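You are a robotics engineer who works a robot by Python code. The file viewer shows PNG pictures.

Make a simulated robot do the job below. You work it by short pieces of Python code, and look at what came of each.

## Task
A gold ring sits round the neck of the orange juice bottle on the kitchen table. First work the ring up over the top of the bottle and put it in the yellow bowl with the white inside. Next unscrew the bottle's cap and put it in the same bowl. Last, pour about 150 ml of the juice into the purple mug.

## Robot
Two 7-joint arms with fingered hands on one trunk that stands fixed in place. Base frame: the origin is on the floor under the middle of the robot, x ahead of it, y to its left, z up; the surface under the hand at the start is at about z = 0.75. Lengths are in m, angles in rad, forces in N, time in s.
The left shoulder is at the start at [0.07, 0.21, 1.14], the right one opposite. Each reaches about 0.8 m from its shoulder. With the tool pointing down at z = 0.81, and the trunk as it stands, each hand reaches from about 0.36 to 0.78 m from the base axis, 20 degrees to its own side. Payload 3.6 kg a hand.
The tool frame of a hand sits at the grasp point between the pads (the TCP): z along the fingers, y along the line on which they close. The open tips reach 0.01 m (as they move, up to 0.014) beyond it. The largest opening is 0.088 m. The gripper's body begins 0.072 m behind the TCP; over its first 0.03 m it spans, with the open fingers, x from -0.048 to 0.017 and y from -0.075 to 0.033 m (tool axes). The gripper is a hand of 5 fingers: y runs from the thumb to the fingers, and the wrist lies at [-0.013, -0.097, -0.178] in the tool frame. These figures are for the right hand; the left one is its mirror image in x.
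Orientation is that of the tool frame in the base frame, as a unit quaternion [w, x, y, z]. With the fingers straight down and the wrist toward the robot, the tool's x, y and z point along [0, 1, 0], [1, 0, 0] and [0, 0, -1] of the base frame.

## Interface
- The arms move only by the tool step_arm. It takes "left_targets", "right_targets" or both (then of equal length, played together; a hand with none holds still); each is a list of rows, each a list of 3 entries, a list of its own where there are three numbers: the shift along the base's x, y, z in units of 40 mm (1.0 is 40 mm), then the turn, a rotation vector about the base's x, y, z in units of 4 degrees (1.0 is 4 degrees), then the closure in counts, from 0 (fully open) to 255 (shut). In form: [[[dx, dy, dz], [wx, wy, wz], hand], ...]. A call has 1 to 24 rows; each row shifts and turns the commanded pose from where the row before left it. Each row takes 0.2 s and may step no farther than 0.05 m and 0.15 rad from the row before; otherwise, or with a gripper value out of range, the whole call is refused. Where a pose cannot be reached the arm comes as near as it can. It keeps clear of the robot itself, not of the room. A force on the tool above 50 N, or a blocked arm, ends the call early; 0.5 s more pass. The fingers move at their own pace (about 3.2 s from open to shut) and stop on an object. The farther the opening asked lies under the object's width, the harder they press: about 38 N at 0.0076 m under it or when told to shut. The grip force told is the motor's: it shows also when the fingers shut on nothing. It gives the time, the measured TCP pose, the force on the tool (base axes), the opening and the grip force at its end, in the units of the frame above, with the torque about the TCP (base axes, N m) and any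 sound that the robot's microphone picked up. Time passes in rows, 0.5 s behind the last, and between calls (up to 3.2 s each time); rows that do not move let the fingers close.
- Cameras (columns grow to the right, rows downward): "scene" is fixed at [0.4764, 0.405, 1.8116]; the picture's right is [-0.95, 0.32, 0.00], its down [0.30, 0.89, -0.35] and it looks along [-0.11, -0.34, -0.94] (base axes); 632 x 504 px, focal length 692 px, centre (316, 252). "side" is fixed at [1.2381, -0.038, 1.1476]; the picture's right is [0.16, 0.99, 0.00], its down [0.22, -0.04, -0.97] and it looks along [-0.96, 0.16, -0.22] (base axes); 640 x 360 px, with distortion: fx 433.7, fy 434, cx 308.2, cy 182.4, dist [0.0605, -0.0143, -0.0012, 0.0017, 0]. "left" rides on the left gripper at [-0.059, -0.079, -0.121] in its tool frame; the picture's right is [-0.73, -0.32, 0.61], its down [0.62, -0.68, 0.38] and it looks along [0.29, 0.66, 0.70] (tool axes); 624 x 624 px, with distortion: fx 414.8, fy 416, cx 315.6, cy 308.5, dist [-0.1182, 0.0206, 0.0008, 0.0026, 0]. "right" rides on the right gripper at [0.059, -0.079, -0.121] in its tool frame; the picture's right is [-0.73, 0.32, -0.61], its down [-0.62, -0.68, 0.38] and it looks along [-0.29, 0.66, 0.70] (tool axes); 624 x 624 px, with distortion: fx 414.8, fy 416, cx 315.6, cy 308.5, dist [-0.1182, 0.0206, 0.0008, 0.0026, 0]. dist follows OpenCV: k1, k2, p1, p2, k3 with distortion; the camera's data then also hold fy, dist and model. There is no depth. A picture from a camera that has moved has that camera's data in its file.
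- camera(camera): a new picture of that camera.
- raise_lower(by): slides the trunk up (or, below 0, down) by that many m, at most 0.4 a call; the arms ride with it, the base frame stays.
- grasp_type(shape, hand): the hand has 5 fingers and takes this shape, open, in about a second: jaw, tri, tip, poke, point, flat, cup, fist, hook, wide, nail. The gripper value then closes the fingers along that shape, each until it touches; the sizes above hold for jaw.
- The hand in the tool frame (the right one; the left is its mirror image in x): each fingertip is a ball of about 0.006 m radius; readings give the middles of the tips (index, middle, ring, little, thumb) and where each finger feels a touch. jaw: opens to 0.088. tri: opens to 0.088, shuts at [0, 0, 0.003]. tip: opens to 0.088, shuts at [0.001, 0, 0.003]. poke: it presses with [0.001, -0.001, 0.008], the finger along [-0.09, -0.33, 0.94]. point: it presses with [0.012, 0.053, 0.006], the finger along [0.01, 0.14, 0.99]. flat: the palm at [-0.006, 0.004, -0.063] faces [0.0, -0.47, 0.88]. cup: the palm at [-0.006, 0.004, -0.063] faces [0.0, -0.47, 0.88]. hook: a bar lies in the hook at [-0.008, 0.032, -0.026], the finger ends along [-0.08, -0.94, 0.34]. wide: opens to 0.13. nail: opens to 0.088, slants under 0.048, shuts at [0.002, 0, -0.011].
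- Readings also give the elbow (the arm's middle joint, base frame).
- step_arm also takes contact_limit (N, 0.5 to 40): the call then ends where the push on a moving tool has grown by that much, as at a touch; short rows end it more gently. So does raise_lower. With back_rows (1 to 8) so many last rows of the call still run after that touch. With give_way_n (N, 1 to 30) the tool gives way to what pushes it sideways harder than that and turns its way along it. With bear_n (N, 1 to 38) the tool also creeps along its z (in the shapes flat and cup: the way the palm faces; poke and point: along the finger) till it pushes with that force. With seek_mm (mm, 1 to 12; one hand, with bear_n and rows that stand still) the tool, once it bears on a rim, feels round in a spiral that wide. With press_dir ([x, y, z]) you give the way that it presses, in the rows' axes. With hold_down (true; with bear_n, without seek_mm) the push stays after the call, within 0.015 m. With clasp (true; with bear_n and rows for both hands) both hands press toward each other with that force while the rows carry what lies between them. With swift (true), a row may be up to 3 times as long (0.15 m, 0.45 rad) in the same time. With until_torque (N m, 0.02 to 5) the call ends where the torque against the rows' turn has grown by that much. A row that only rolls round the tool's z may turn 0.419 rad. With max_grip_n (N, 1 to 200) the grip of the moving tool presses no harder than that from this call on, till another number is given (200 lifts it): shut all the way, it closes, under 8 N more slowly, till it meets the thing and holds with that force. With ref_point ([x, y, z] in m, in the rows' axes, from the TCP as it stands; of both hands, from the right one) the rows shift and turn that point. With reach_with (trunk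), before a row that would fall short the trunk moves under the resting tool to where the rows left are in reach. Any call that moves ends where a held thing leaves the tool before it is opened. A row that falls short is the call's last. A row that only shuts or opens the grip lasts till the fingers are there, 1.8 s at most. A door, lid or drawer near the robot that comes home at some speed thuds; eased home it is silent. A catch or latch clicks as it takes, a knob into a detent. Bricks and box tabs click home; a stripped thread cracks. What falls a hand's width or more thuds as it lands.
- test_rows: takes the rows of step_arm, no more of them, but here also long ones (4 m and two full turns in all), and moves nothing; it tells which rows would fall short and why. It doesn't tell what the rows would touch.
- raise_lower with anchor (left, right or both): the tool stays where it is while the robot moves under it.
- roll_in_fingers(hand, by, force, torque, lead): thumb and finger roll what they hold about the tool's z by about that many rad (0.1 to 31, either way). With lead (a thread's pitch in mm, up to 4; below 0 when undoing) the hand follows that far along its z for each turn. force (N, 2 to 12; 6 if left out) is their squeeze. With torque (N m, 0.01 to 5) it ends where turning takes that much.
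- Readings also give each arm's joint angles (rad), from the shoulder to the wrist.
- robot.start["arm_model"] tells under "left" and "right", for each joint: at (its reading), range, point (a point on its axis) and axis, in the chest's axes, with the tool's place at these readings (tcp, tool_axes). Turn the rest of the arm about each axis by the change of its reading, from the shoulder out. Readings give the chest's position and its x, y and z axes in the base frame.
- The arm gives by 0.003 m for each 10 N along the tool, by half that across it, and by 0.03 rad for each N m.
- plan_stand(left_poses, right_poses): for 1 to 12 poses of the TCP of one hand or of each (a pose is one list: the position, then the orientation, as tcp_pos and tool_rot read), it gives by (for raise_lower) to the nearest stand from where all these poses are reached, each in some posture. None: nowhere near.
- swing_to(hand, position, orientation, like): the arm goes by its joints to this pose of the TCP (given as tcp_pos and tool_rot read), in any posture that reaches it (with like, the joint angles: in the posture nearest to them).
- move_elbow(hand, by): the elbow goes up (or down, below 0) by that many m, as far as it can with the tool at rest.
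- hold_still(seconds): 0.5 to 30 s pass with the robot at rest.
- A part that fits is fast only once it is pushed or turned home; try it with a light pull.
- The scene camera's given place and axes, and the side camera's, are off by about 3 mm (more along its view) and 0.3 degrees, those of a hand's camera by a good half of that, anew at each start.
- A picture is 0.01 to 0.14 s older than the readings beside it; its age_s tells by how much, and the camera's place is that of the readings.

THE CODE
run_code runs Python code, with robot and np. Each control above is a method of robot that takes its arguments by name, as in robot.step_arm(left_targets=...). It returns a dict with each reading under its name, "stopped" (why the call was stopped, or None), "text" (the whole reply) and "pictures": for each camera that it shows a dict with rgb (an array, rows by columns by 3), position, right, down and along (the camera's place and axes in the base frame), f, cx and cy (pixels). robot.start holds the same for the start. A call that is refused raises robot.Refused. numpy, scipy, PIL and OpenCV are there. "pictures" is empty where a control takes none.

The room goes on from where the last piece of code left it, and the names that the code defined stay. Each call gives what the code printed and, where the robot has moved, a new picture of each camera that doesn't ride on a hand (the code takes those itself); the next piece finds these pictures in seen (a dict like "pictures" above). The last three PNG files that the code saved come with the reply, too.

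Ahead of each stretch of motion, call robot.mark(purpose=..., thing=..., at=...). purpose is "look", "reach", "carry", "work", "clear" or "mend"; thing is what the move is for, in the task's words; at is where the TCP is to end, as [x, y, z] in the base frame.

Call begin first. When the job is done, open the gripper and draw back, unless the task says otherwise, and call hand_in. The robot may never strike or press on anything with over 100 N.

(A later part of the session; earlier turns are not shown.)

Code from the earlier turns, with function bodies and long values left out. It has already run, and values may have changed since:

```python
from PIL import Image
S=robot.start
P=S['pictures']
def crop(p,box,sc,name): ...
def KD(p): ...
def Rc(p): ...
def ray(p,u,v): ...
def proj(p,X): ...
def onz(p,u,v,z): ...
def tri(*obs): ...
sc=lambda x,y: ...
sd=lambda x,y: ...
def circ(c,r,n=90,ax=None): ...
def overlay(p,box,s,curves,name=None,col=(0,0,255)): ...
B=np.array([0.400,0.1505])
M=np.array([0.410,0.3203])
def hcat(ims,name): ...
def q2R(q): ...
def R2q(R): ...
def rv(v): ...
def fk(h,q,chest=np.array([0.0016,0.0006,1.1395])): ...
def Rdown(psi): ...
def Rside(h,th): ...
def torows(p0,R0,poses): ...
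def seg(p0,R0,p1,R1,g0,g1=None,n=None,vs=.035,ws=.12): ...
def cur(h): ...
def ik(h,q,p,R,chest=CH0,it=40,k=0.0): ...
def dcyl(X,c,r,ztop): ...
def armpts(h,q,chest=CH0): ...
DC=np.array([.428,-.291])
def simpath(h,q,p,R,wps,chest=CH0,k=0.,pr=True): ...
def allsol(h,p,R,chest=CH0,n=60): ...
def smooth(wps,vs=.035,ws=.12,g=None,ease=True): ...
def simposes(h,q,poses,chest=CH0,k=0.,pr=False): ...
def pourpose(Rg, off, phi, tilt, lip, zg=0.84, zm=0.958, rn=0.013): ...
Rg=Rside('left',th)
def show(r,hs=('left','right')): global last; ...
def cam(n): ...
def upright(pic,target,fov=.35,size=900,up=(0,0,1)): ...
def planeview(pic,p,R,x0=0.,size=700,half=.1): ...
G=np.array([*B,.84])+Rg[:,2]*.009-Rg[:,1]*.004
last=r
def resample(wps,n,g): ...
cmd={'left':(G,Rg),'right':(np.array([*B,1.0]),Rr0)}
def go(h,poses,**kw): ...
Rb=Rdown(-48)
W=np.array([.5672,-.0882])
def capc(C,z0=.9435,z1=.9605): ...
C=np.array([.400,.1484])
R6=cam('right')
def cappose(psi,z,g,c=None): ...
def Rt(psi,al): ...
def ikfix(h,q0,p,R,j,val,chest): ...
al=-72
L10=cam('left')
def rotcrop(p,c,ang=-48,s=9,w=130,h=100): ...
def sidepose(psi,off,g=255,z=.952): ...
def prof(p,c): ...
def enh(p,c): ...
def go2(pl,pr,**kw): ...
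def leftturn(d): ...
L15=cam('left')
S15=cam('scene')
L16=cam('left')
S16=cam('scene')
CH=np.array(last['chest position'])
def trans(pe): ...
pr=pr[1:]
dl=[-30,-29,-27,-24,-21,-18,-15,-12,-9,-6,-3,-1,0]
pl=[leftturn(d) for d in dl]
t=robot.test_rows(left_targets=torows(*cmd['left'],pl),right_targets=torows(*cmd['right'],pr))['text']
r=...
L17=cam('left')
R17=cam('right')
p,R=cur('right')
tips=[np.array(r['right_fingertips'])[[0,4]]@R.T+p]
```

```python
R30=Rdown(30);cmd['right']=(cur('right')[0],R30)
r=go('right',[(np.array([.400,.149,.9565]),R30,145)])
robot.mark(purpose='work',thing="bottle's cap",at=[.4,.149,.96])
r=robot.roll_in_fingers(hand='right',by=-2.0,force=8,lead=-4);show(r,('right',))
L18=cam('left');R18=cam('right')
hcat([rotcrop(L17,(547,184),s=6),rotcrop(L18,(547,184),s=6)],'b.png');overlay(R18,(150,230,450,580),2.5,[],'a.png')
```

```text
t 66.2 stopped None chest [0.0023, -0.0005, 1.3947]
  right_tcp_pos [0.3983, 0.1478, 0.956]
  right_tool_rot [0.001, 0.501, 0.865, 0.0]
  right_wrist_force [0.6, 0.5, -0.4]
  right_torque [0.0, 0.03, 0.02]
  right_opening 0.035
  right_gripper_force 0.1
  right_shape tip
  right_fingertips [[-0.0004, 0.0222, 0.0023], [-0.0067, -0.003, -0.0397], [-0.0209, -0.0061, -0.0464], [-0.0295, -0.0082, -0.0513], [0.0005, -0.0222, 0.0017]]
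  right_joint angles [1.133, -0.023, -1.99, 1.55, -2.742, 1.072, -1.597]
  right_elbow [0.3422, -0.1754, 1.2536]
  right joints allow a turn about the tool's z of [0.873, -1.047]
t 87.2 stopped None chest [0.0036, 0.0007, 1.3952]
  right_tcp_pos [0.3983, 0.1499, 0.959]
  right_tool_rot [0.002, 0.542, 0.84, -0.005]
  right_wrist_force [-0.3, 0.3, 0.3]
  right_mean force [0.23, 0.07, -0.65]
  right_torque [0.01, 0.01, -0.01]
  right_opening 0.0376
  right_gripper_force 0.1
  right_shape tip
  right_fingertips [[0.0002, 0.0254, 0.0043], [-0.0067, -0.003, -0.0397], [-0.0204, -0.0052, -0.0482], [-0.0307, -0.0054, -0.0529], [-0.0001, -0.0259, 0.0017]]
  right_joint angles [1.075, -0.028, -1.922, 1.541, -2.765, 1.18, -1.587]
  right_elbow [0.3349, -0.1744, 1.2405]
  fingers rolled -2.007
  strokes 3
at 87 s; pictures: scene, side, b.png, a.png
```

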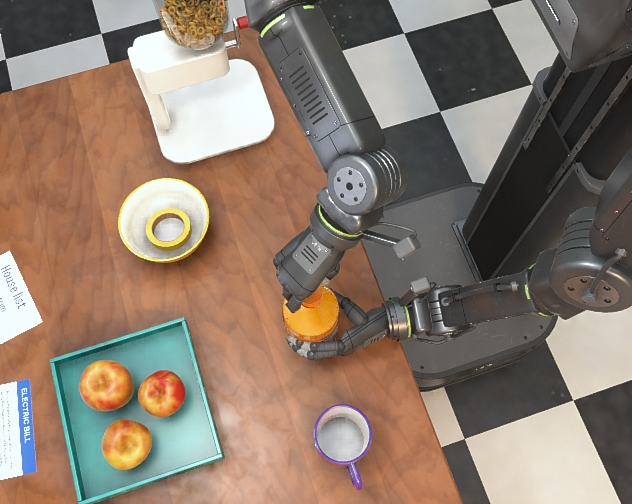

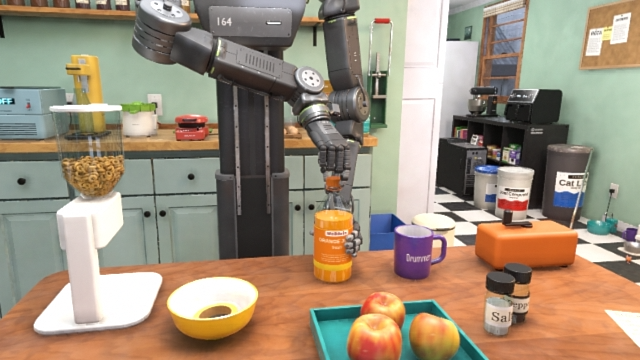

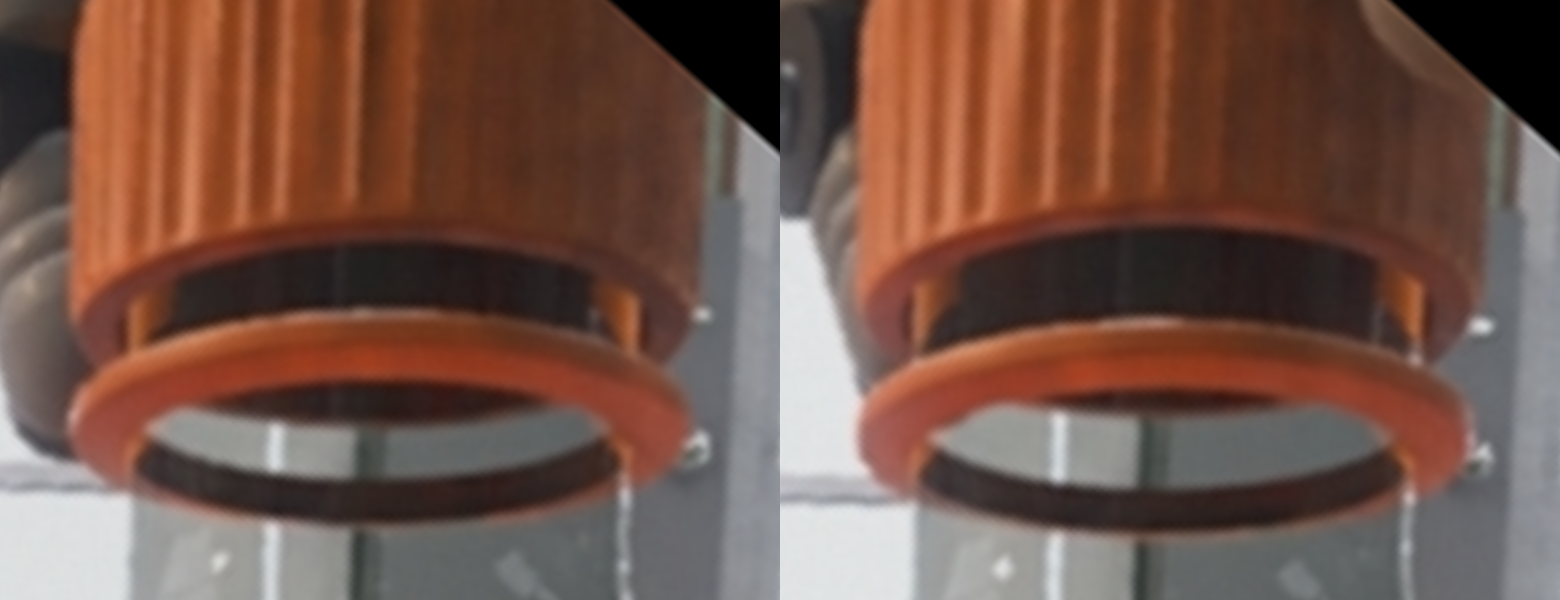

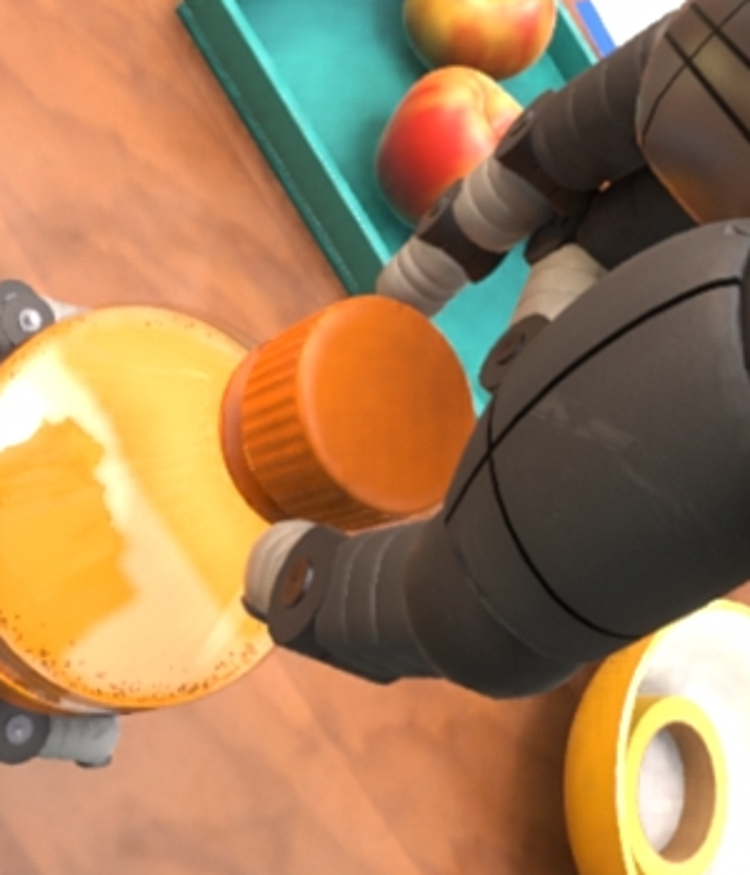

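```python
p,R=cur('right');psi0=np.degrees(np.arctan2(R[1,1],R[0,1]));print(psi0)
cmd['right']=(p,R)
cx=np.array([.3995,.1492])
def tp(psi,z,g): return (np.array([*cx,z]),Rdown(psi),g)
def ease(a,b,n):
    w=np.ones(n);w[0]=w[-1]=.5;return a+(b-a)*np.cumsum(w)/w.sum()
best=None
for a0,a1 in ((-5,115),(-5,105),(0,105),(0,95),(5,90)):
    back=[tp(a,.958,135) for a in ease(psi0,a0,3)]
    fwd=[tp(a,.958+.002*(a-a0)/120,255) for a in ease(a0,a1,10)]
    t=robot.test_rows(right_targets=torows(*cmd['right'],back+fwd))['text'].split('\n')[0];print(a0,a1,t)
    if t.startswith('every'):best=(a0,a1);break
print(best)
```

```text
24.33513261818629
-5 115 right hand would fall short: row 12, 13 (row 12: joint 3, 5 at its end (1 is at the shoulder); short by 0.001 m and 0.122 rad; another posture of the arm reaches the last pose; with reach_with the robot looks for a place from which the rows are in reach)
-5 105 right hand would fall short: row 13 (row 13: joint 3, 5 at its end (1 is at the shoulder); short by 0.001 m and 0.052 rad; another posture of the arm reaches the last pose; with reach_with the robot looks for a place from which the rows are in reach)
0 105 right hand would fall short: row 13 (row 13: joint 3, 5 at its end (1 is at the shoulder); short by 0.001 m and 0.052 rad; another posture of the arm reaches the last pose; with reach_with the robot looks for a place from which the rows are in reach)
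0 95 every row is in reach
(0, 95)
at 87 s; pictures: scene, side
```

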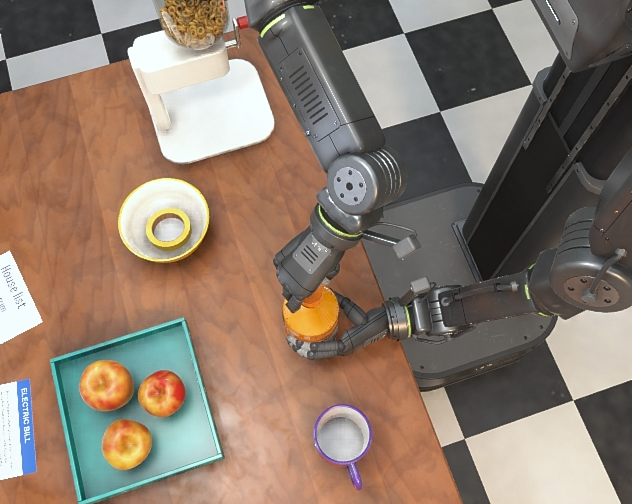

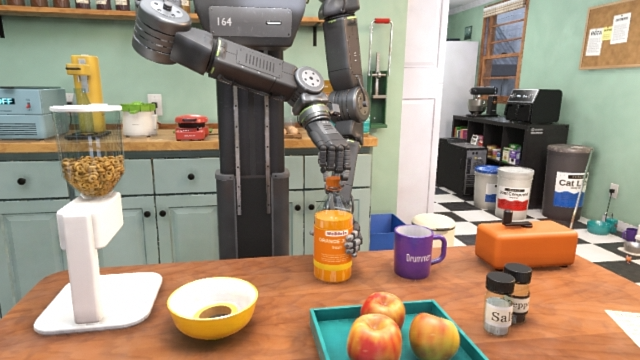

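```python
def stroke(psi_from,z0,open_first,a0=-8,a1=97,rise=.0035):
    ps=[]
    if open_first: ps+=[(*cmd['right'],135)]
    nb=max(3,int(np.ceil(abs(psi_from-a0)/17))+1)
    ps+=[tp(a,z0,135) for a in ease(psi_from,a0,nb)]
    ps+=[tp(a0,z0,255)]
    ps+=[tp(a,z0+rise*(a-a0)/(a1-a0),255) for a in ease(a0,a1,10)]
    t=robot.test_rows(right_targets=torows(*cmd['right'],ps))['text'].split('\n')[0];print(t)
    if not t.startswith('every'):return None
    r=go('right',ps,max_grip_n=11);print(r['left_wrist_force'],r['left_torque'])
    return r
r=stroke(psi0,.9575,False)
L19=cam('left');R19=cam('right')
hcat([rotcrop(L18,(547,184),s=6),rotcrop(L19,(547,184),s=6)],'b.png');overlay(R19,(150,230,450,580),2.5,[],'a.png')
```

```text
every row is in reach
t 91.9 stopped None chest [0.0036, 0.0017, 1.3957]
  right_tcp_pos [0.4004, 0.1492, 0.9602]
  right_tool_rot [-0.001, -0.06, 0.998, 0.003]
  right_wrist_force [0.2, 0.5, -4.1]
  right_torque [0.02, 0.03, 0.0]
  right_opening 0.0226
  right_gripper_force 11.1
  right_shape tip
  right_fingertips [[-0.0006, 0.0181, 0.0026], [-0.0069, -0.0012, -0.049], [-0.021, -0.004, -0.0552], [-0.0307, -0.0051, -0.0593], [-0.0001, -0.021, 0.0037]]
  right_touch [[-0.0003, 0.0146, 0.0034], None, None, None, [-0.0018, -0.0159, 0.0024]]
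  right_joint angles [1.562, -0.248, -2.557, 1.318, -2.794, -0.182, -1.81]
  right_elbow [0.3635, -0.119, 1.3673]
  right joints allow a turn about the tool's z of [1.92, 0.0]
[0.0, -1.0, -0.9] [0.07, -0.07, 0.03]
at 92 s; pictures: scene, side, b.png, a.png
```

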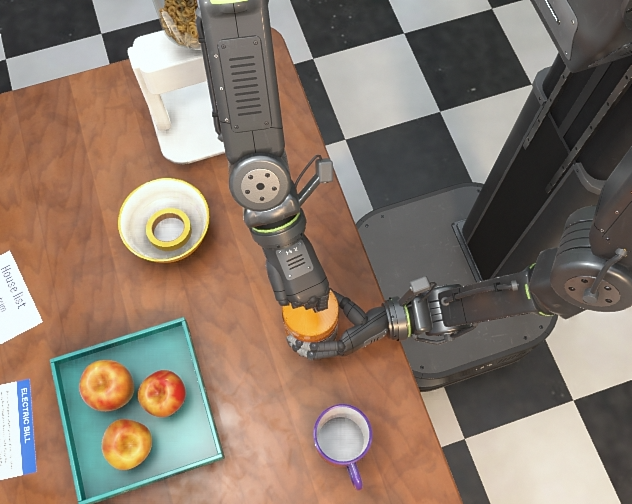

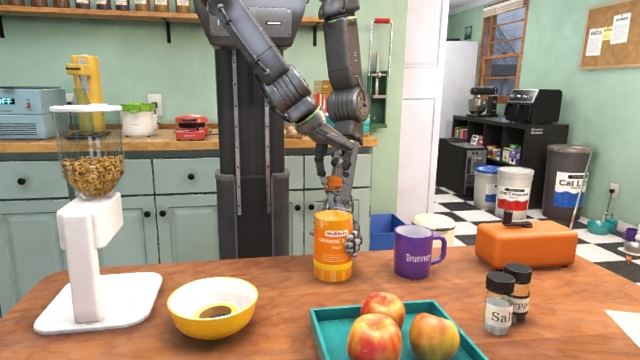

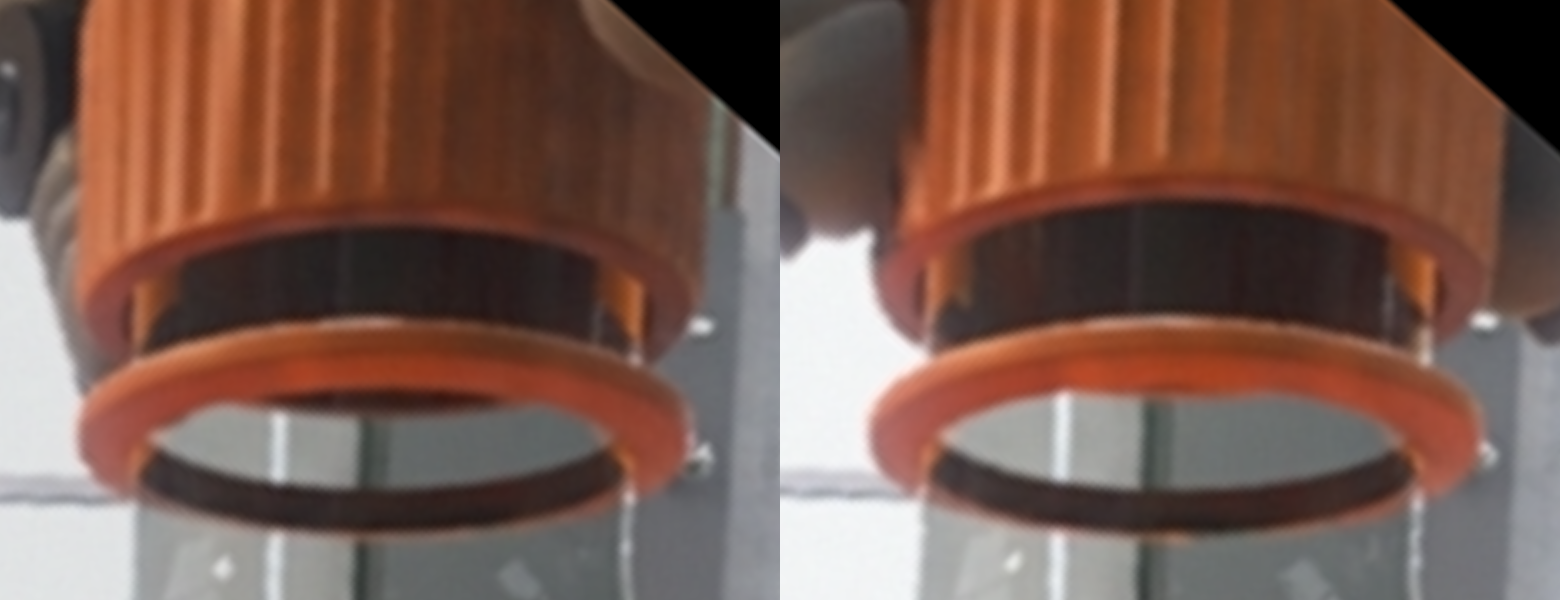

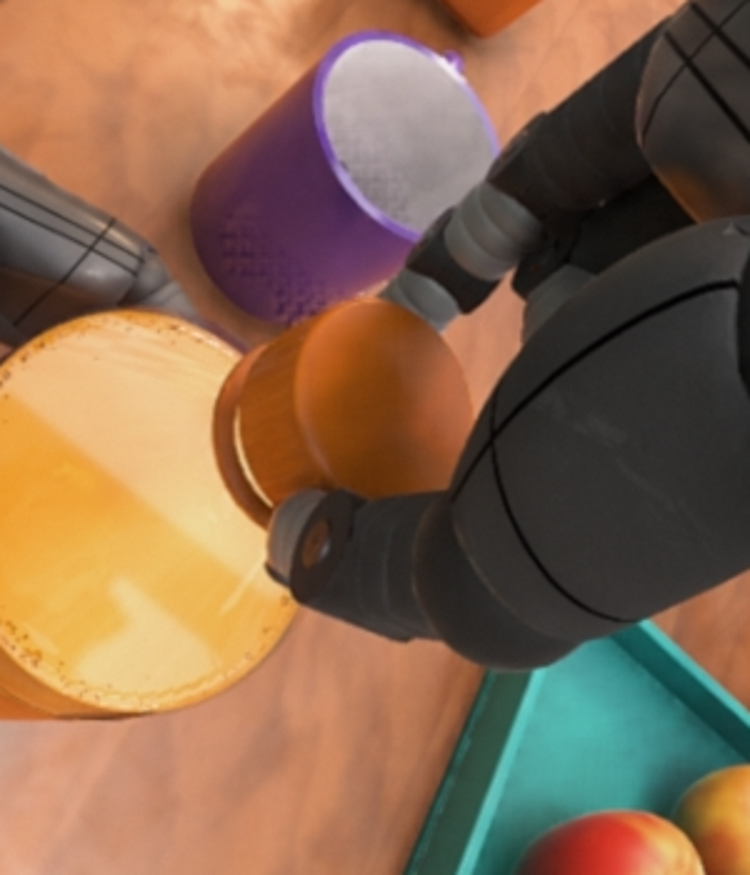

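```python
r=stroke(97,.9588,True)
L20=cam('left');R20=cam('right')
hcat([rotcrop(L19,(547,184),s=6),rotcrop(L20,(547,184),s=6)],'b.png');overlay(R20,(150,230,450,580),2.5,[],'a.png')
```

```text
every row is in reach
t 99.8 stopped None chest [0.0033, 0.0016, 1.3961]
  right_tcp_pos [0.4007, 0.148, 0.9621]
  right_tool_rot [0.0, -0.062, 0.998, 0.003]
  right_wrist_force [-0.3, 1.0, 0.1]
  right_torque [0.06, 0.0, 0.04]
  right_opening 0.0243
  right_gripper_force 11.3
  right_shape tip
  right_fingertips [[0.0011, 0.0176, 0.0028], [-0.0069, -0.0012, -0.049], [-0.021, -0.004, -0.0552], [-0.0307, -0.0051, -0.0593], [0.0005, -0.0201, 0.003]]
  right_touch [[0.0012, 0.015, 0.0027], None, None, None, [0.0003, -0.0159, 0.0027]]
  right_joint angles [1.567, -0.246, -2.553, 1.326, -2.791, -0.176, -1.817]
  right_elbow [0.3658, -0.1212, 1.3714]
  right joints allow a turn about the tool's z of [1.92, 0.0]
[0.9, -0.3, -2.1] [0.06, -0.16, -0.03]
at 100 s; pictures: scene, side, b.png, a.png
```

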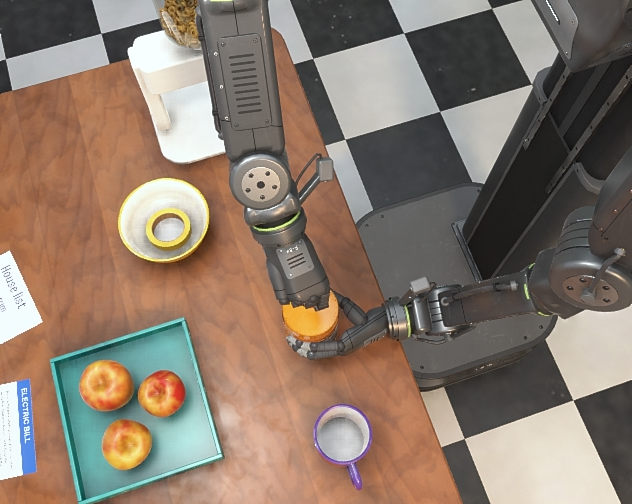

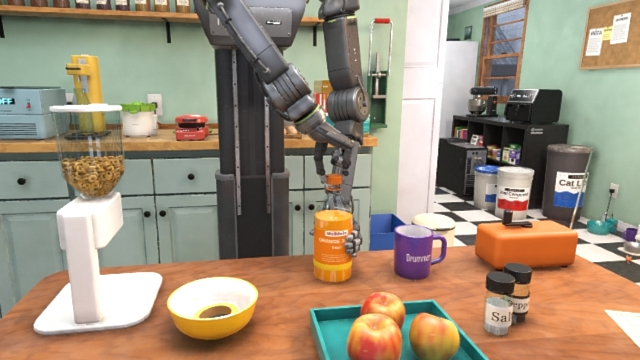

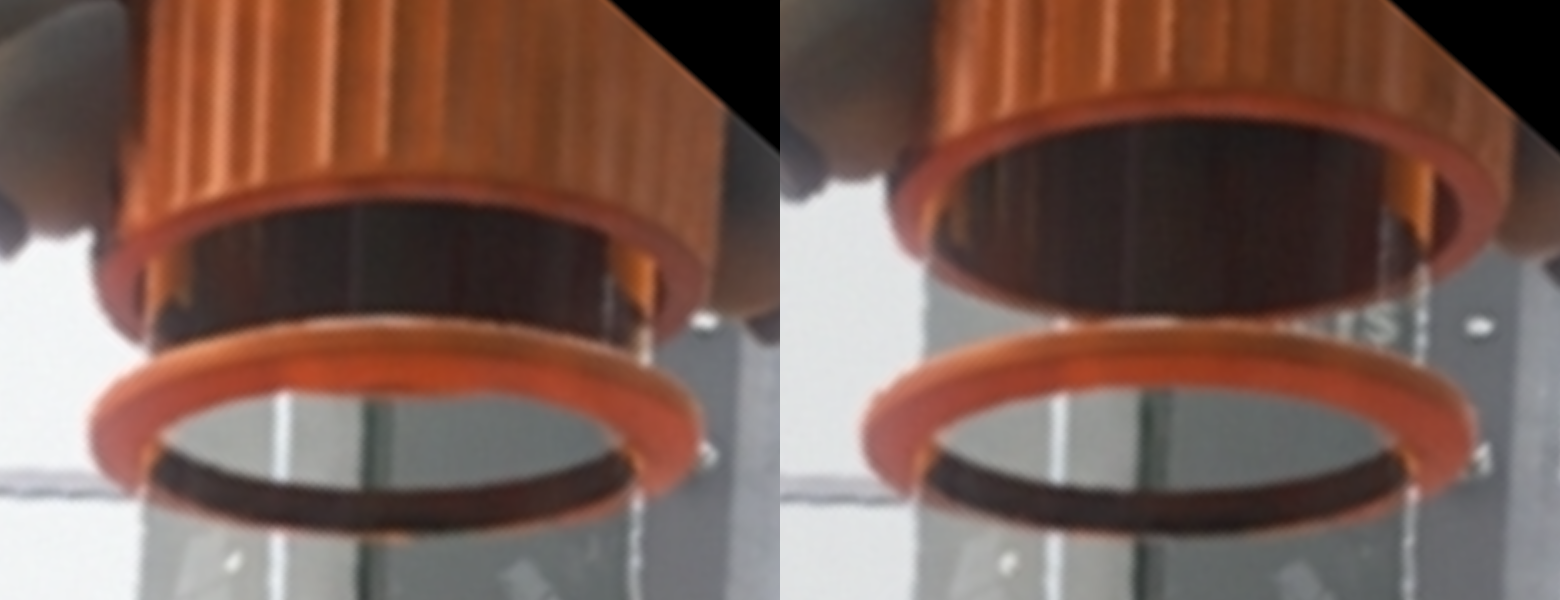

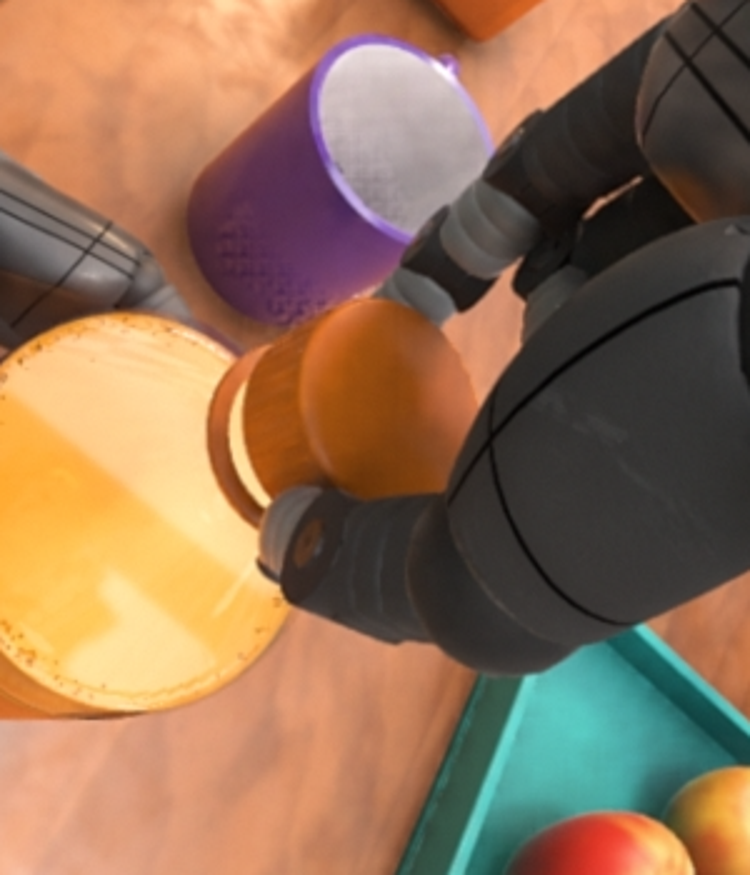

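```python
print(onz(seen['scene'],168,228,.778),onz(R6,200,428,.778),onz(seen['scene'],164,220.5,.806))
W2=np.array([.5655,-.0845])
p0,R0=cmd['right']
lift=[(p0+[0,0,z],R0,255) for z in (.004,.011,.021,.033)]
car=smooth([(lift[-1][0],R0),([.44,.09,1.01],Rdown(45)),([.52,-.015,.975],Rdown(-20)),([*W2,.875],Rb)],g=[255]*4,ws=.135)
print(len(car))
CH=np.array(last['chest position'])
_=simposes('right',last['right_joint angles'],lift+car,CH,pr=3)
for z in (.92,.875):
  for j3 in (-2.2,-2.0,-1.8):
    q,e=ikfix('right',[1.2,.1,-2.1,1.,-2.3,1.2,-1.],np.array([*W2,z]),Rb,2,j3,CH);X,_=armpts('right',q,CH);print(z,q.round(2),dcyl(X,DC,.057,1.107),dcyl(X-[0,0,.075],DC,.057,1.107))
print(robot.test_rows(right_targets=torows(p0,R0,lift[-1:]+car))['text'])
```

```text
[ 0.5659 -0.081   0.778 ] [ 0.5633 -0.0772  0.778 ] [ 0.5663 -0.0824  0.806 ]
20
0 [0.4   0.149 0.966] q [ 1.58 -0.26 -2.56  1.32 -2.78 -0.19 -1.8 ] e 0.000 elb [ 0.363 -0.116  1.374] wr [0.424 0.055 1.144] disp 0.256
3 [0.4   0.149 0.995] q [ 1.67 -0.25 -2.54  1.4  -2.77 -0.18 -1.78] e 0.000 elb [ 0.365 -0.119  1.402] wr [0.424 0.055 1.173] disp 0.272
6 [0.413 0.128 1.   ] q [ 1.66 -0.12 -2.47  1.56 -2.68  0.12 -1.71] e 0.000 elb [ 0.374 -0.154  1.403] wr [0.405 0.031 1.178] disp 0.251
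9 [0.431 0.102 1.007] q [ 1.62  0.01 -2.36  1.69 -2.63  0.48 -1.57] e 0.000 elb [ 0.378 -0.191  1.391] wr [0.386 0.015 1.184] disp 0.233
12 [0.453 0.073 1.015] q [ 1.59  0.07 -2.28  1.74 -2.57  0.79 -1.37] e 0.000 elb [ 0.379 -0.211  1.384] wr [0.377 0.011 1.193] disp 0.227
15 [0.48  0.039 1.015] q [ 1.55  0.1  -2.24  1.71 -2.48  1.03 -1.18] e 0.000 elb [ 0.378 -0.218  1.373] wr [0.386 0.012 1.193] disp 0.220
18 [ 0.511 -0.003  0.988] q [ 1.46  0.11 -2.21  1.55 -2.39  1.17 -1.01] e 0.000 elb [ 0.374 -0.219  1.345] wr [0.414 0.009 1.166] disp 0.195
21 [ 0.547 -0.056  0.919] q [ 1.26  0.06 -2.2   1.16 -2.31  1.18 -0.91] e 0.000 elb [ 0.359 -0.205  1.287] wr [ 0.462 -0.008  1.097] disp 0.144
23 [ 0.566 -0.084  0.875] q [ 1.11 -0.02 -2.17  0.78 -2.24  1.11 -0.95] e 0.000 elb [ 0.338 -0.179  1.246] wr [ 0.491 -0.021  1.053] disp 0.123
0.92 [ 1.26  0.05 -2.2   1.03 -2.19  1.19 -0.88] 0.1418251558074161 0.09175582897893603
0.92 [ 1.17  0.1  -2.    1.03 -2.35  1.28 -0.96] 0.12401979380785311 0.07391952759133316
0.92 [ 1.07  0.14 -1.8   1.03 -2.52  1.35 -1.05] 0.1066481038711519 0.06182516245135702
0.875 [ 1.12 -0.03 -2.2   0.78 -2.21  1.1  -0.95] 0.12577839012978168 0.09336774689289802
0.875 [ 1.05  0.01 -2.    0.78 -2.39  1.17 -1.01] 0.11231647395693466 0.08478647534528753
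0.875 [ 0.97  0.04 -1.8   0.78 -2.56  1.22 -1.08] 0.10230728368773657 0.08213658064881053
every row is in reach
right fingertips at the last pose, as now bent (base frame): [[0.579, -0.098, 0.872], [0.559, -0.088, 0.924], [0.547, -0.096, 0.93], [0.539, -0.102, 0.934], [0.553, -0.069, 0.872]]
at 100 s; pictures: scene, side
```

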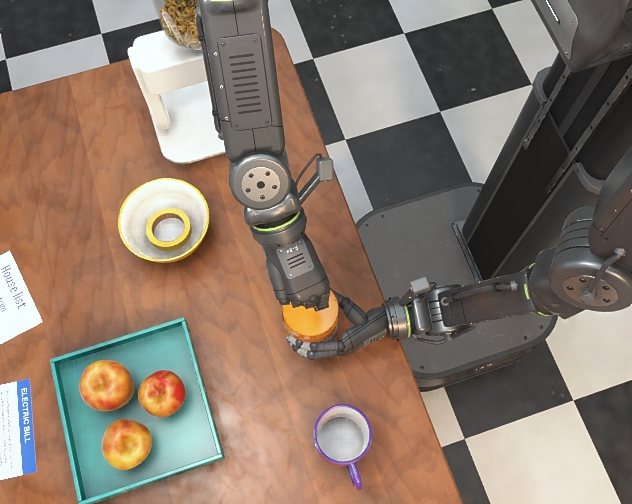

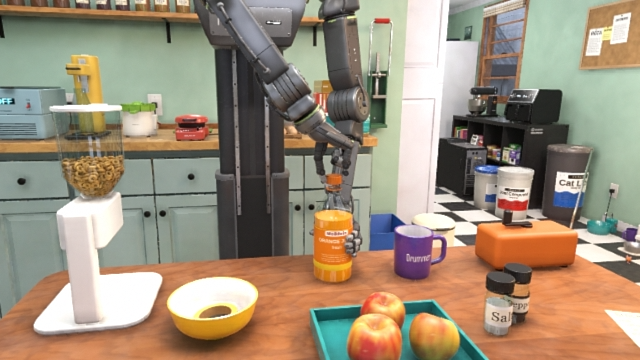

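```python
W2=np.array([.5652,-.0802])
car=smooth([(lift[-1][0],R0),([.44,.09,1.01],Rdown(45)),([.52,-.015,.975],Rdown(-20)),([*W2,.878],Rb)],g=[255]*4,ws=.135)
robot.mark(purpose='carry',thing="bottle's cap",at=[*W2.tolist(),.778])
r=go('right',lift+car)
X,pts=armpts('right',r['right_joint angles'],np.array(r['chest position']));dd=dcyl(X-[0,0,.075],DC,.057,1.107);print('disp after',dd)
if not r['stopped'] and dd>.075 and r['right_opening']>.018:
    r=robot.raise_lower(by=-.075,anchor='left');show(r)
R21=cam('right');L21=cam('left')
overlay(R21,(0,100,524,624),2,[circ([*W2,.778],.035),circ([*W2,.778],.026)],'a.png')
overlay(L21,(224,0,624,470),2.5,[],'b.png')
```

```text
t 105.4 stopped None chest [0.0031, 0.0013, 1.3952]
  right_tcp_pos [0.5656, -0.0806, 0.8787]
  right_tool_rot [0.001, 0.934, 0.358, 0.001]
  right_wrist_force [-0.2, 0.2, 0.5]
  right_torque [-0.01, -0.01, 0.01]
  right_opening 0.0249
  right_gripper_force 11.1
  right_shape tip
  right_fingertips [[0.0, 0.0182, 0.0034], [-0.0069, -0.0012, -0.049], [-0.021, -0.004, -0.0552], [-0.0307, -0.0051, -0.0593], [-0.0005, -0.0192, 0.0016]]
  right_touch [[0.0012, 0.0152, 0.0034], None, None, None, [-0.0002, -0.0163, 0.0021]]
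  right_joint angles [1.07, 0.014, -2.012, 0.82, -2.377, 1.187, -0.99]
  right_elbow [0.334, -0.188, 1.2352]
  right joints allow a turn about the tool's z of [0.349, -2.094]
disp after 0.08492935315300601
t 107.2 stopped None chest [0.003, 0.0012, 1.3215]
  left_tcp_pos [0.4034, 0.1416, 0.841]
  left_tool_rot [0.656, 0.272, 0.651, -0.269]
  left_wrist_force [-0.3, 0.2, -4.1]
  left_torque [-0.01, -0.1, -0.01]
  left_opening 0.072
  left_gripper_force 37.7
  left_shape wide
  left_fingertips [[-0.0044, 0.0455, 0.0019], [0.0097, 0.0443, 0.0035], [0.0235, 0.0441, 0.0002], [0.036, 0.047, -0.0171], [0.0006, -0.0383, 0.0029]]
  left_touch [[-0.0058, 0.0416, -0.0185], [0.0103, 0.0412, 0.0021], [0.0236, 0.0406, 0.0002], None, [-0.0011, -0.0347, -0.018]]
  left_joint angles [-0.241, 0.361, -0.597, 1.302, 0.803, 0.775, 1.1]
  left_elbow [0.025, 0.3026, 1.0315]
  right_tcp_pos [0.5652, -0.0808, 0.8043]
  right_tool_rot [0.003, 0.934, 0.359, 0.002]
  right_wrist_force [-0.4, -0.1, 1.0]
  right_torque [0.02, -0.01, 0.01]
  right_opening 0.0248
  right_gripper_force 11.3
  right_shape tip
  right_fingertips [[0.0, 0.0182, 0.0034], [-0.0069, -0.0012, -0.049], [-0.021, -0.004, -0.0552], [-0.0307, -0.0051, -0.0593], [0.0011, -0.0199, 0.0015]]
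  right_touch [[0.0007, 0.0138, 0.0028], None, None, None, [0.0012, -0.0158, 0.0013]]
  right_joint angles [1.068, 0.016, -2.012, 0.82, -2.381, 1.185, -0.986]
  right_elbow [0.3311, -0.1905, 1.1649]
at 107 s; pictures: scene, side, a.png, b.png
```

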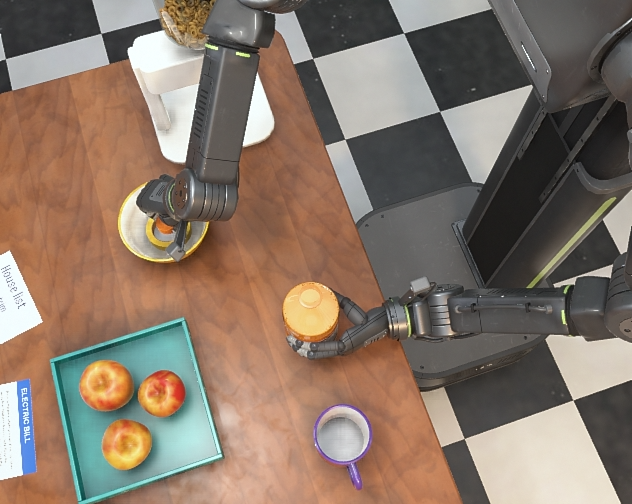

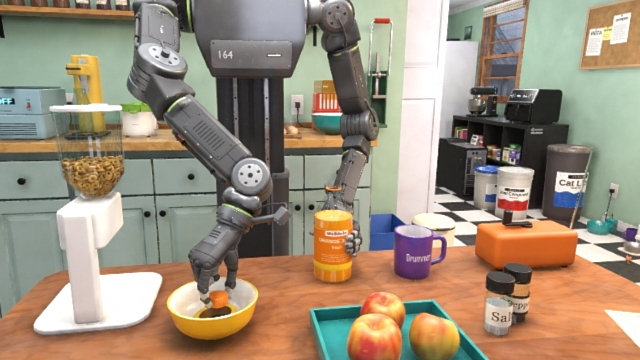

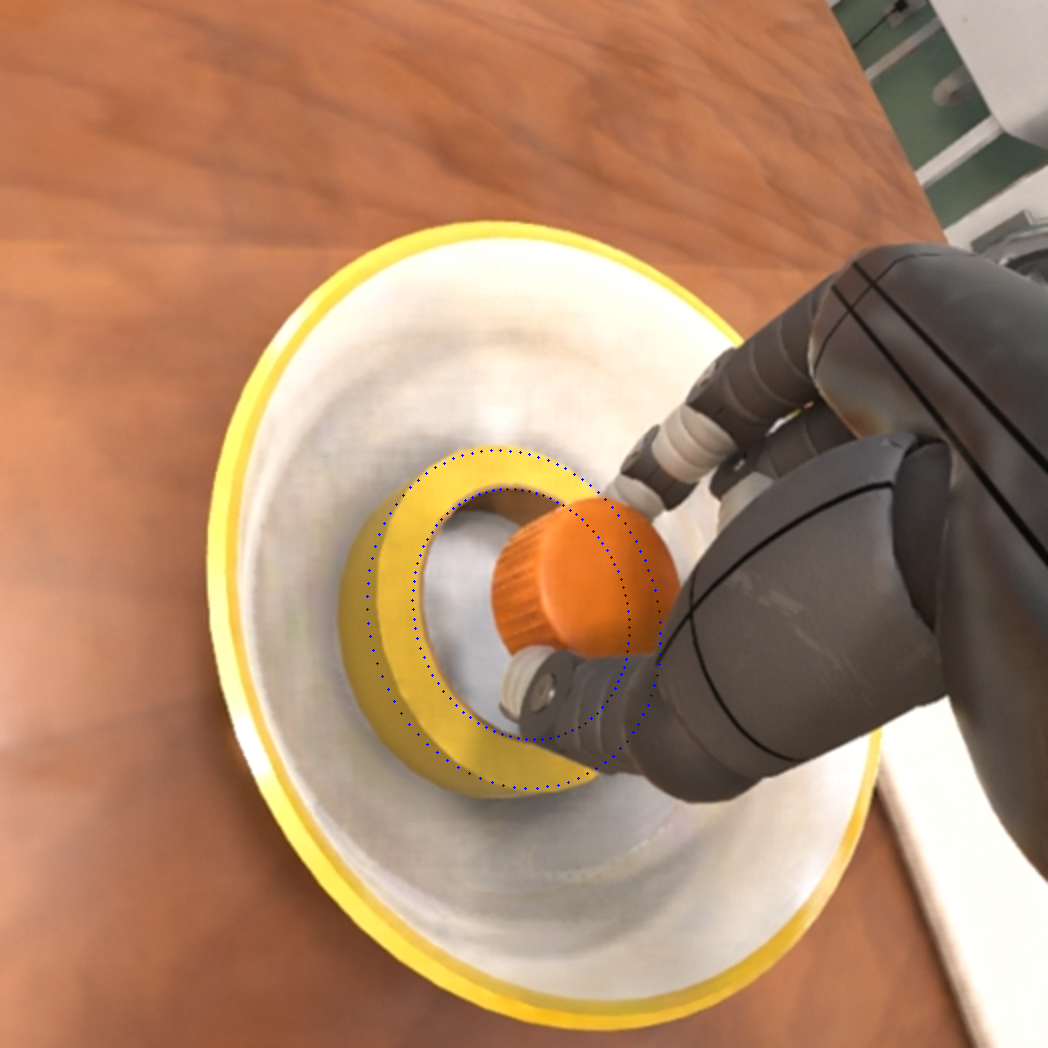

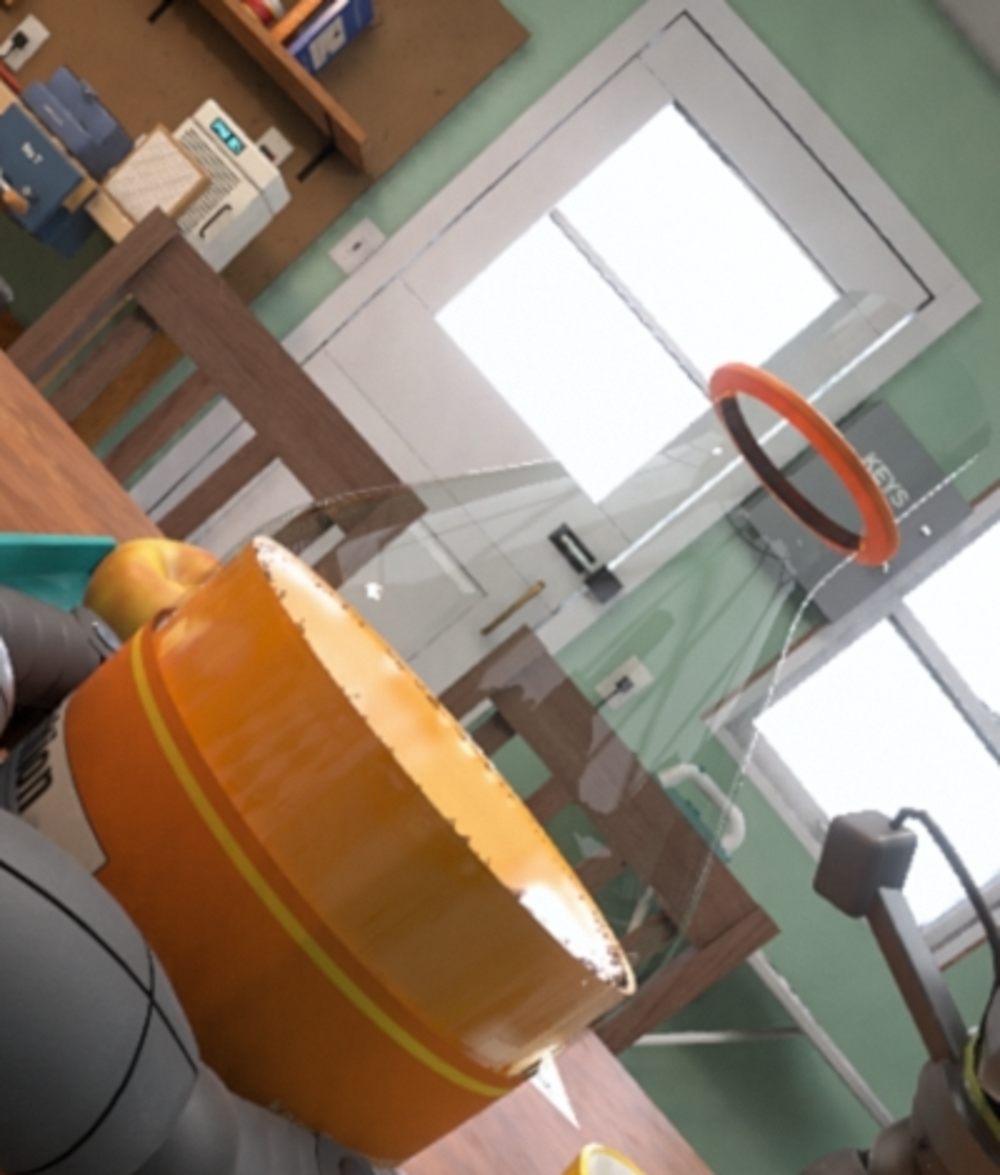

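```python
# bottle profile check
Bn=np.array([.3995,.1487])
prof_z=np.array([.751,.757,.876,.886,.893,.909,.927,.932,.958]);prof_r=np.array([.034,.0395,.0395,.0385,.036,.026,.0138,.0125,.0125])
def sil(pic,base,ax):
    out=[]
    zz=np.linspace(.751,.958,80);rr=np.interp(zz,prof_z,prof_r)
    return [circ([*base,z],r_,60) for z,r_ in zip(prof_z[2:],prof_r[2:])]
overlay(L21,(224,0,624,470),2.5,sil(L21,Bn,None),'a.png')
def handcam(h,p,R):
    s=1 if h=='right' else -1
    base=P[h];p0=np.array(S[h+'_tcp_pos']);R0=q2R(S[h+'_tool_rot']);T=R@R0.T
    d=dict(base);d['position']=p+T@(base['position']-p0)
    for k in('right','down','along'):d[k]=T@base[k]
    return d
for tc in ([.55,.13,1.08],[.52,.10,1.10],[.5,.13,1.08]):
  for psi in (50,65,80):
    c=handcam('right',np.array(tc),Rdown(psi));print(tc,psi,c['position'].round(3),proj(c,[[*M,.842]]).round(0))
for phi in (55,65,75):
    d=np.array([np.cos(np.radians(phi)),np.sin(np.radians(phi))])
    for t,z in ((66,.882),(82,.868)):
        p,R=pourpose(Rg,G-np.array([*B,.84]),phi,t,[*(M-d*.012),z]);c=handcam('left',p,R)
        hd=np.linalg.norm(c['position'][:2]-M);print(phi,t,p.round(3),c['position'].round(3),proj(c,[[*M,.842]]).round(0),'sees depth %.3f'%(.072*(c['position'][2]-.842)/(hd-.036)))
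# retained volume against tilt
def voxel(wall=.001,step=.001):
    zs=np.arange(.753+step/2,.958,step);xs=np.arange(-.04+step/2,.04,step)
    Zg,Xg=np.meshgrid(zs,xs,indexing='ij');rr=np.interp(Zg,prof_z,prof_r)-wall
    return Zg,Xg,2*np.sqrt(np.maximum(rr**2-Xg**2,0))*step*step*1e6
Zg,Xg,Vg=voxel()
V0=Vg[Zg<.8805].sum();print('V0',V0,'cap',Vg.sum())
def ret(t,head=0):
    a=np.radians(t);h=(Zg-.958)*np.cos(a)-(Xg-.0115)*np.sin(a);return (Vg*np.clip((head-h)/.001+.5,0,1)).sum()
print([(t,round(V0-ret(t))) for t in range(62,90,2)])
```

```text
[0.55, 0.13, 1.08] 50 [0.454 0.107 1.2  ] [[-62. 231.]]
[0.55, 0.13, 1.08] 65 [0.463 0.083 1.2  ] [[ 15. 209.]]
[0.55, 0.13, 1.08] 80 [0.478 0.062 1.2  ] [[ 86. 206.]]
[0.52, 0.1, 1.1] 50 [0.424 0.077 1.22 ] [[-16. 217.]]
[0.52, 0.1, 1.1] 65 [0.433 0.053 1.22 ] [[ 57. 208.]]
[0.52, 0.1, 1.1] 80 [0.448 0.032 1.22 ] [[123. 215.]]
[0.5, 0.13, 1.08] 50 [0.404 0.107 1.2  ] [[  8. 238.]]
[0.5, 0.13, 1.08] 65 [0.413 0.083 1.2  ] [[ 73. 229.]]
[0.5, 0.13, 1.08] 80 [0.428 0.062 1.2  ] [[132. 234.]]
55 66 [0.344 0.211 0.851] [0.252 0.312 0.927] [[470.  72.]] sees depth 0.050
55 82 [0.341 0.208 0.87 ] [0.261 0.325 0.935] [[526.  62.]] sees depth 0.059
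65 66 [0.362 0.201 0.852] [0.251 0.297 0.906] [[465.  55.]] sees depth 0.037
65 82 [0.361 0.198 0.871] [0.255 0.306 0.912] [[524.  48.]] sees depth 0.042
75 66 [0.382 0.195 0.853] [0.255 0.281 0.885] [[462.  38.]] sees depth 0.025
75 82 [0.381 0.192 0.872] [0.256 0.284 0.889] [[524.  35.]] sees depth 0.028
V0 588.6000456436593 cap 724.037154782585
[(62, -111), (64, -102), (66, -92), (68, -79), (70, -63), (72, -43), (74, -17), (76, 17), (78, 60), (80, 109), (82, 161), (84, 214), (86, 267), (88, 321)]
at 107 s; pictures: a.png
```

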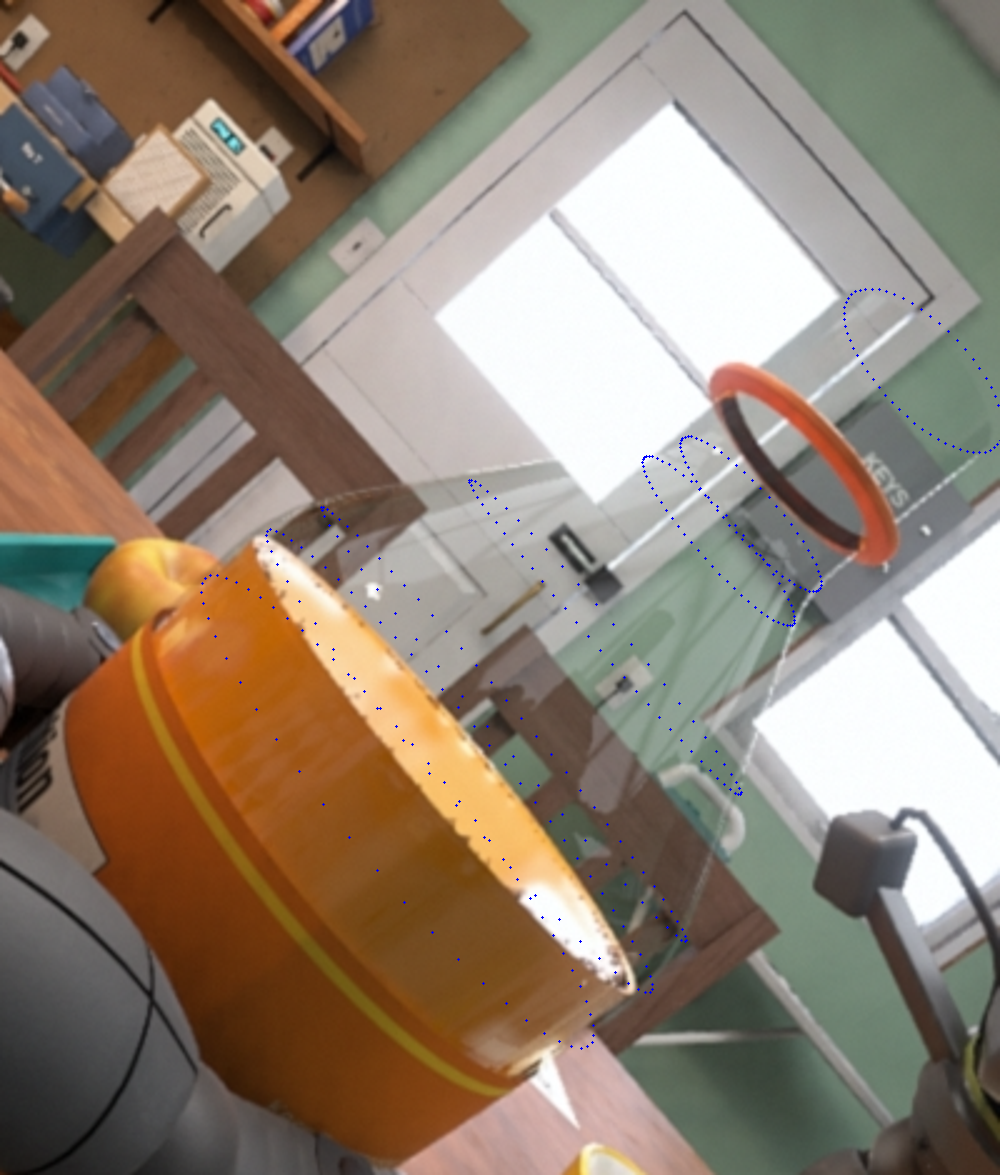

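```python
cmd['right']=(cur('right')[0],Rb)
T=np.array([.5655,-.0815,0])
r=go('right',[(T+[0,0,z],Rb,255) for z in (.799,.794,.789,.7855)],contact_limit=3)
p0=cmd['right'][0]
park=np.array([.53,.125,1.07]);Rp=Rdown(78)
robot.mark(purpose='clear',thing="bottle's cap",at=park.tolist())
r=go('right',[(p0,Rb,158)]+[(p0+[0,0,z],Rb,g) for z,g in ((.005,158),(.017,150),(.037,140),(.062,130))])
R22=cam('right');overlay(R22,(0,100,524,624),2,[],'a.png')
```

```text
t 108.6 stopped None chest [0.0029, 0.0011, 1.3216]
  right_tcp_pos [0.5665, -0.081, 0.7853]
  right_tool_rot [0.003, 0.934, 0.358, 0.001]
  right_wrist_force [1.3, -1.8, 1.9]
  right_torque [0.0, 0.04, 0.01]
  right_opening 0.0244
  right_gripper_force 11.1
  right_shape tip
  right_fingertips [[0.0, 0.0182, 0.0034], [-0.0069, -0.0012, -0.049], [-0.021, -0.004, -0.0552], [-0.0307, -0.0051, -0.0593], [0.0004, -0.0195, 0.0022]]
  right_touch [[-0.0005, 0.0148, 0.0031], None, None, None, [0.0006, -0.0183, 0.0037]]
  right_joint angles [1.014, -0.042, -2.018, 0.675, -2.379, 1.119, -1.023]
  right_elbow [0.321, -0.1707, 1.1465]
  right joints allow a turn about the tool's z of [0.175, -2.094]
t 110.8 stopped None chest [0.0029, -0.0001, 1.319]
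  right_tcp_pos [0.566, -0.0792, 0.8471]
  right_tool_rot [0.003, 0.933, 0.359, 0.001]
  right_wrist_force [0.2, 0.5, 0.1]
  right_torque [0.0, 0.0, 0.0]
  right_opening 0.0422
  right_gripper_force 0.1
  right_shape tip
  right_fingertips [[-0.0001, 0.0263, 0.0034], [-0.0068, -0.0028, -0.0403], [-0.0215, -0.0059, -0.0478], [-0.0314, -0.0057, -0.0531], [0.0002, -0.0276, 0.0022]]
  right_joint angles [1.161, 0.11, -1.962, 1.047, -2.382, 1.309, -0.967]
  right_elbow [0.3487, -0.2186, 1.1842]
  right joints allow a turn about the tool's z of [0.524, -2.094]
at 111 s; pictures: scene, side, a.png
```

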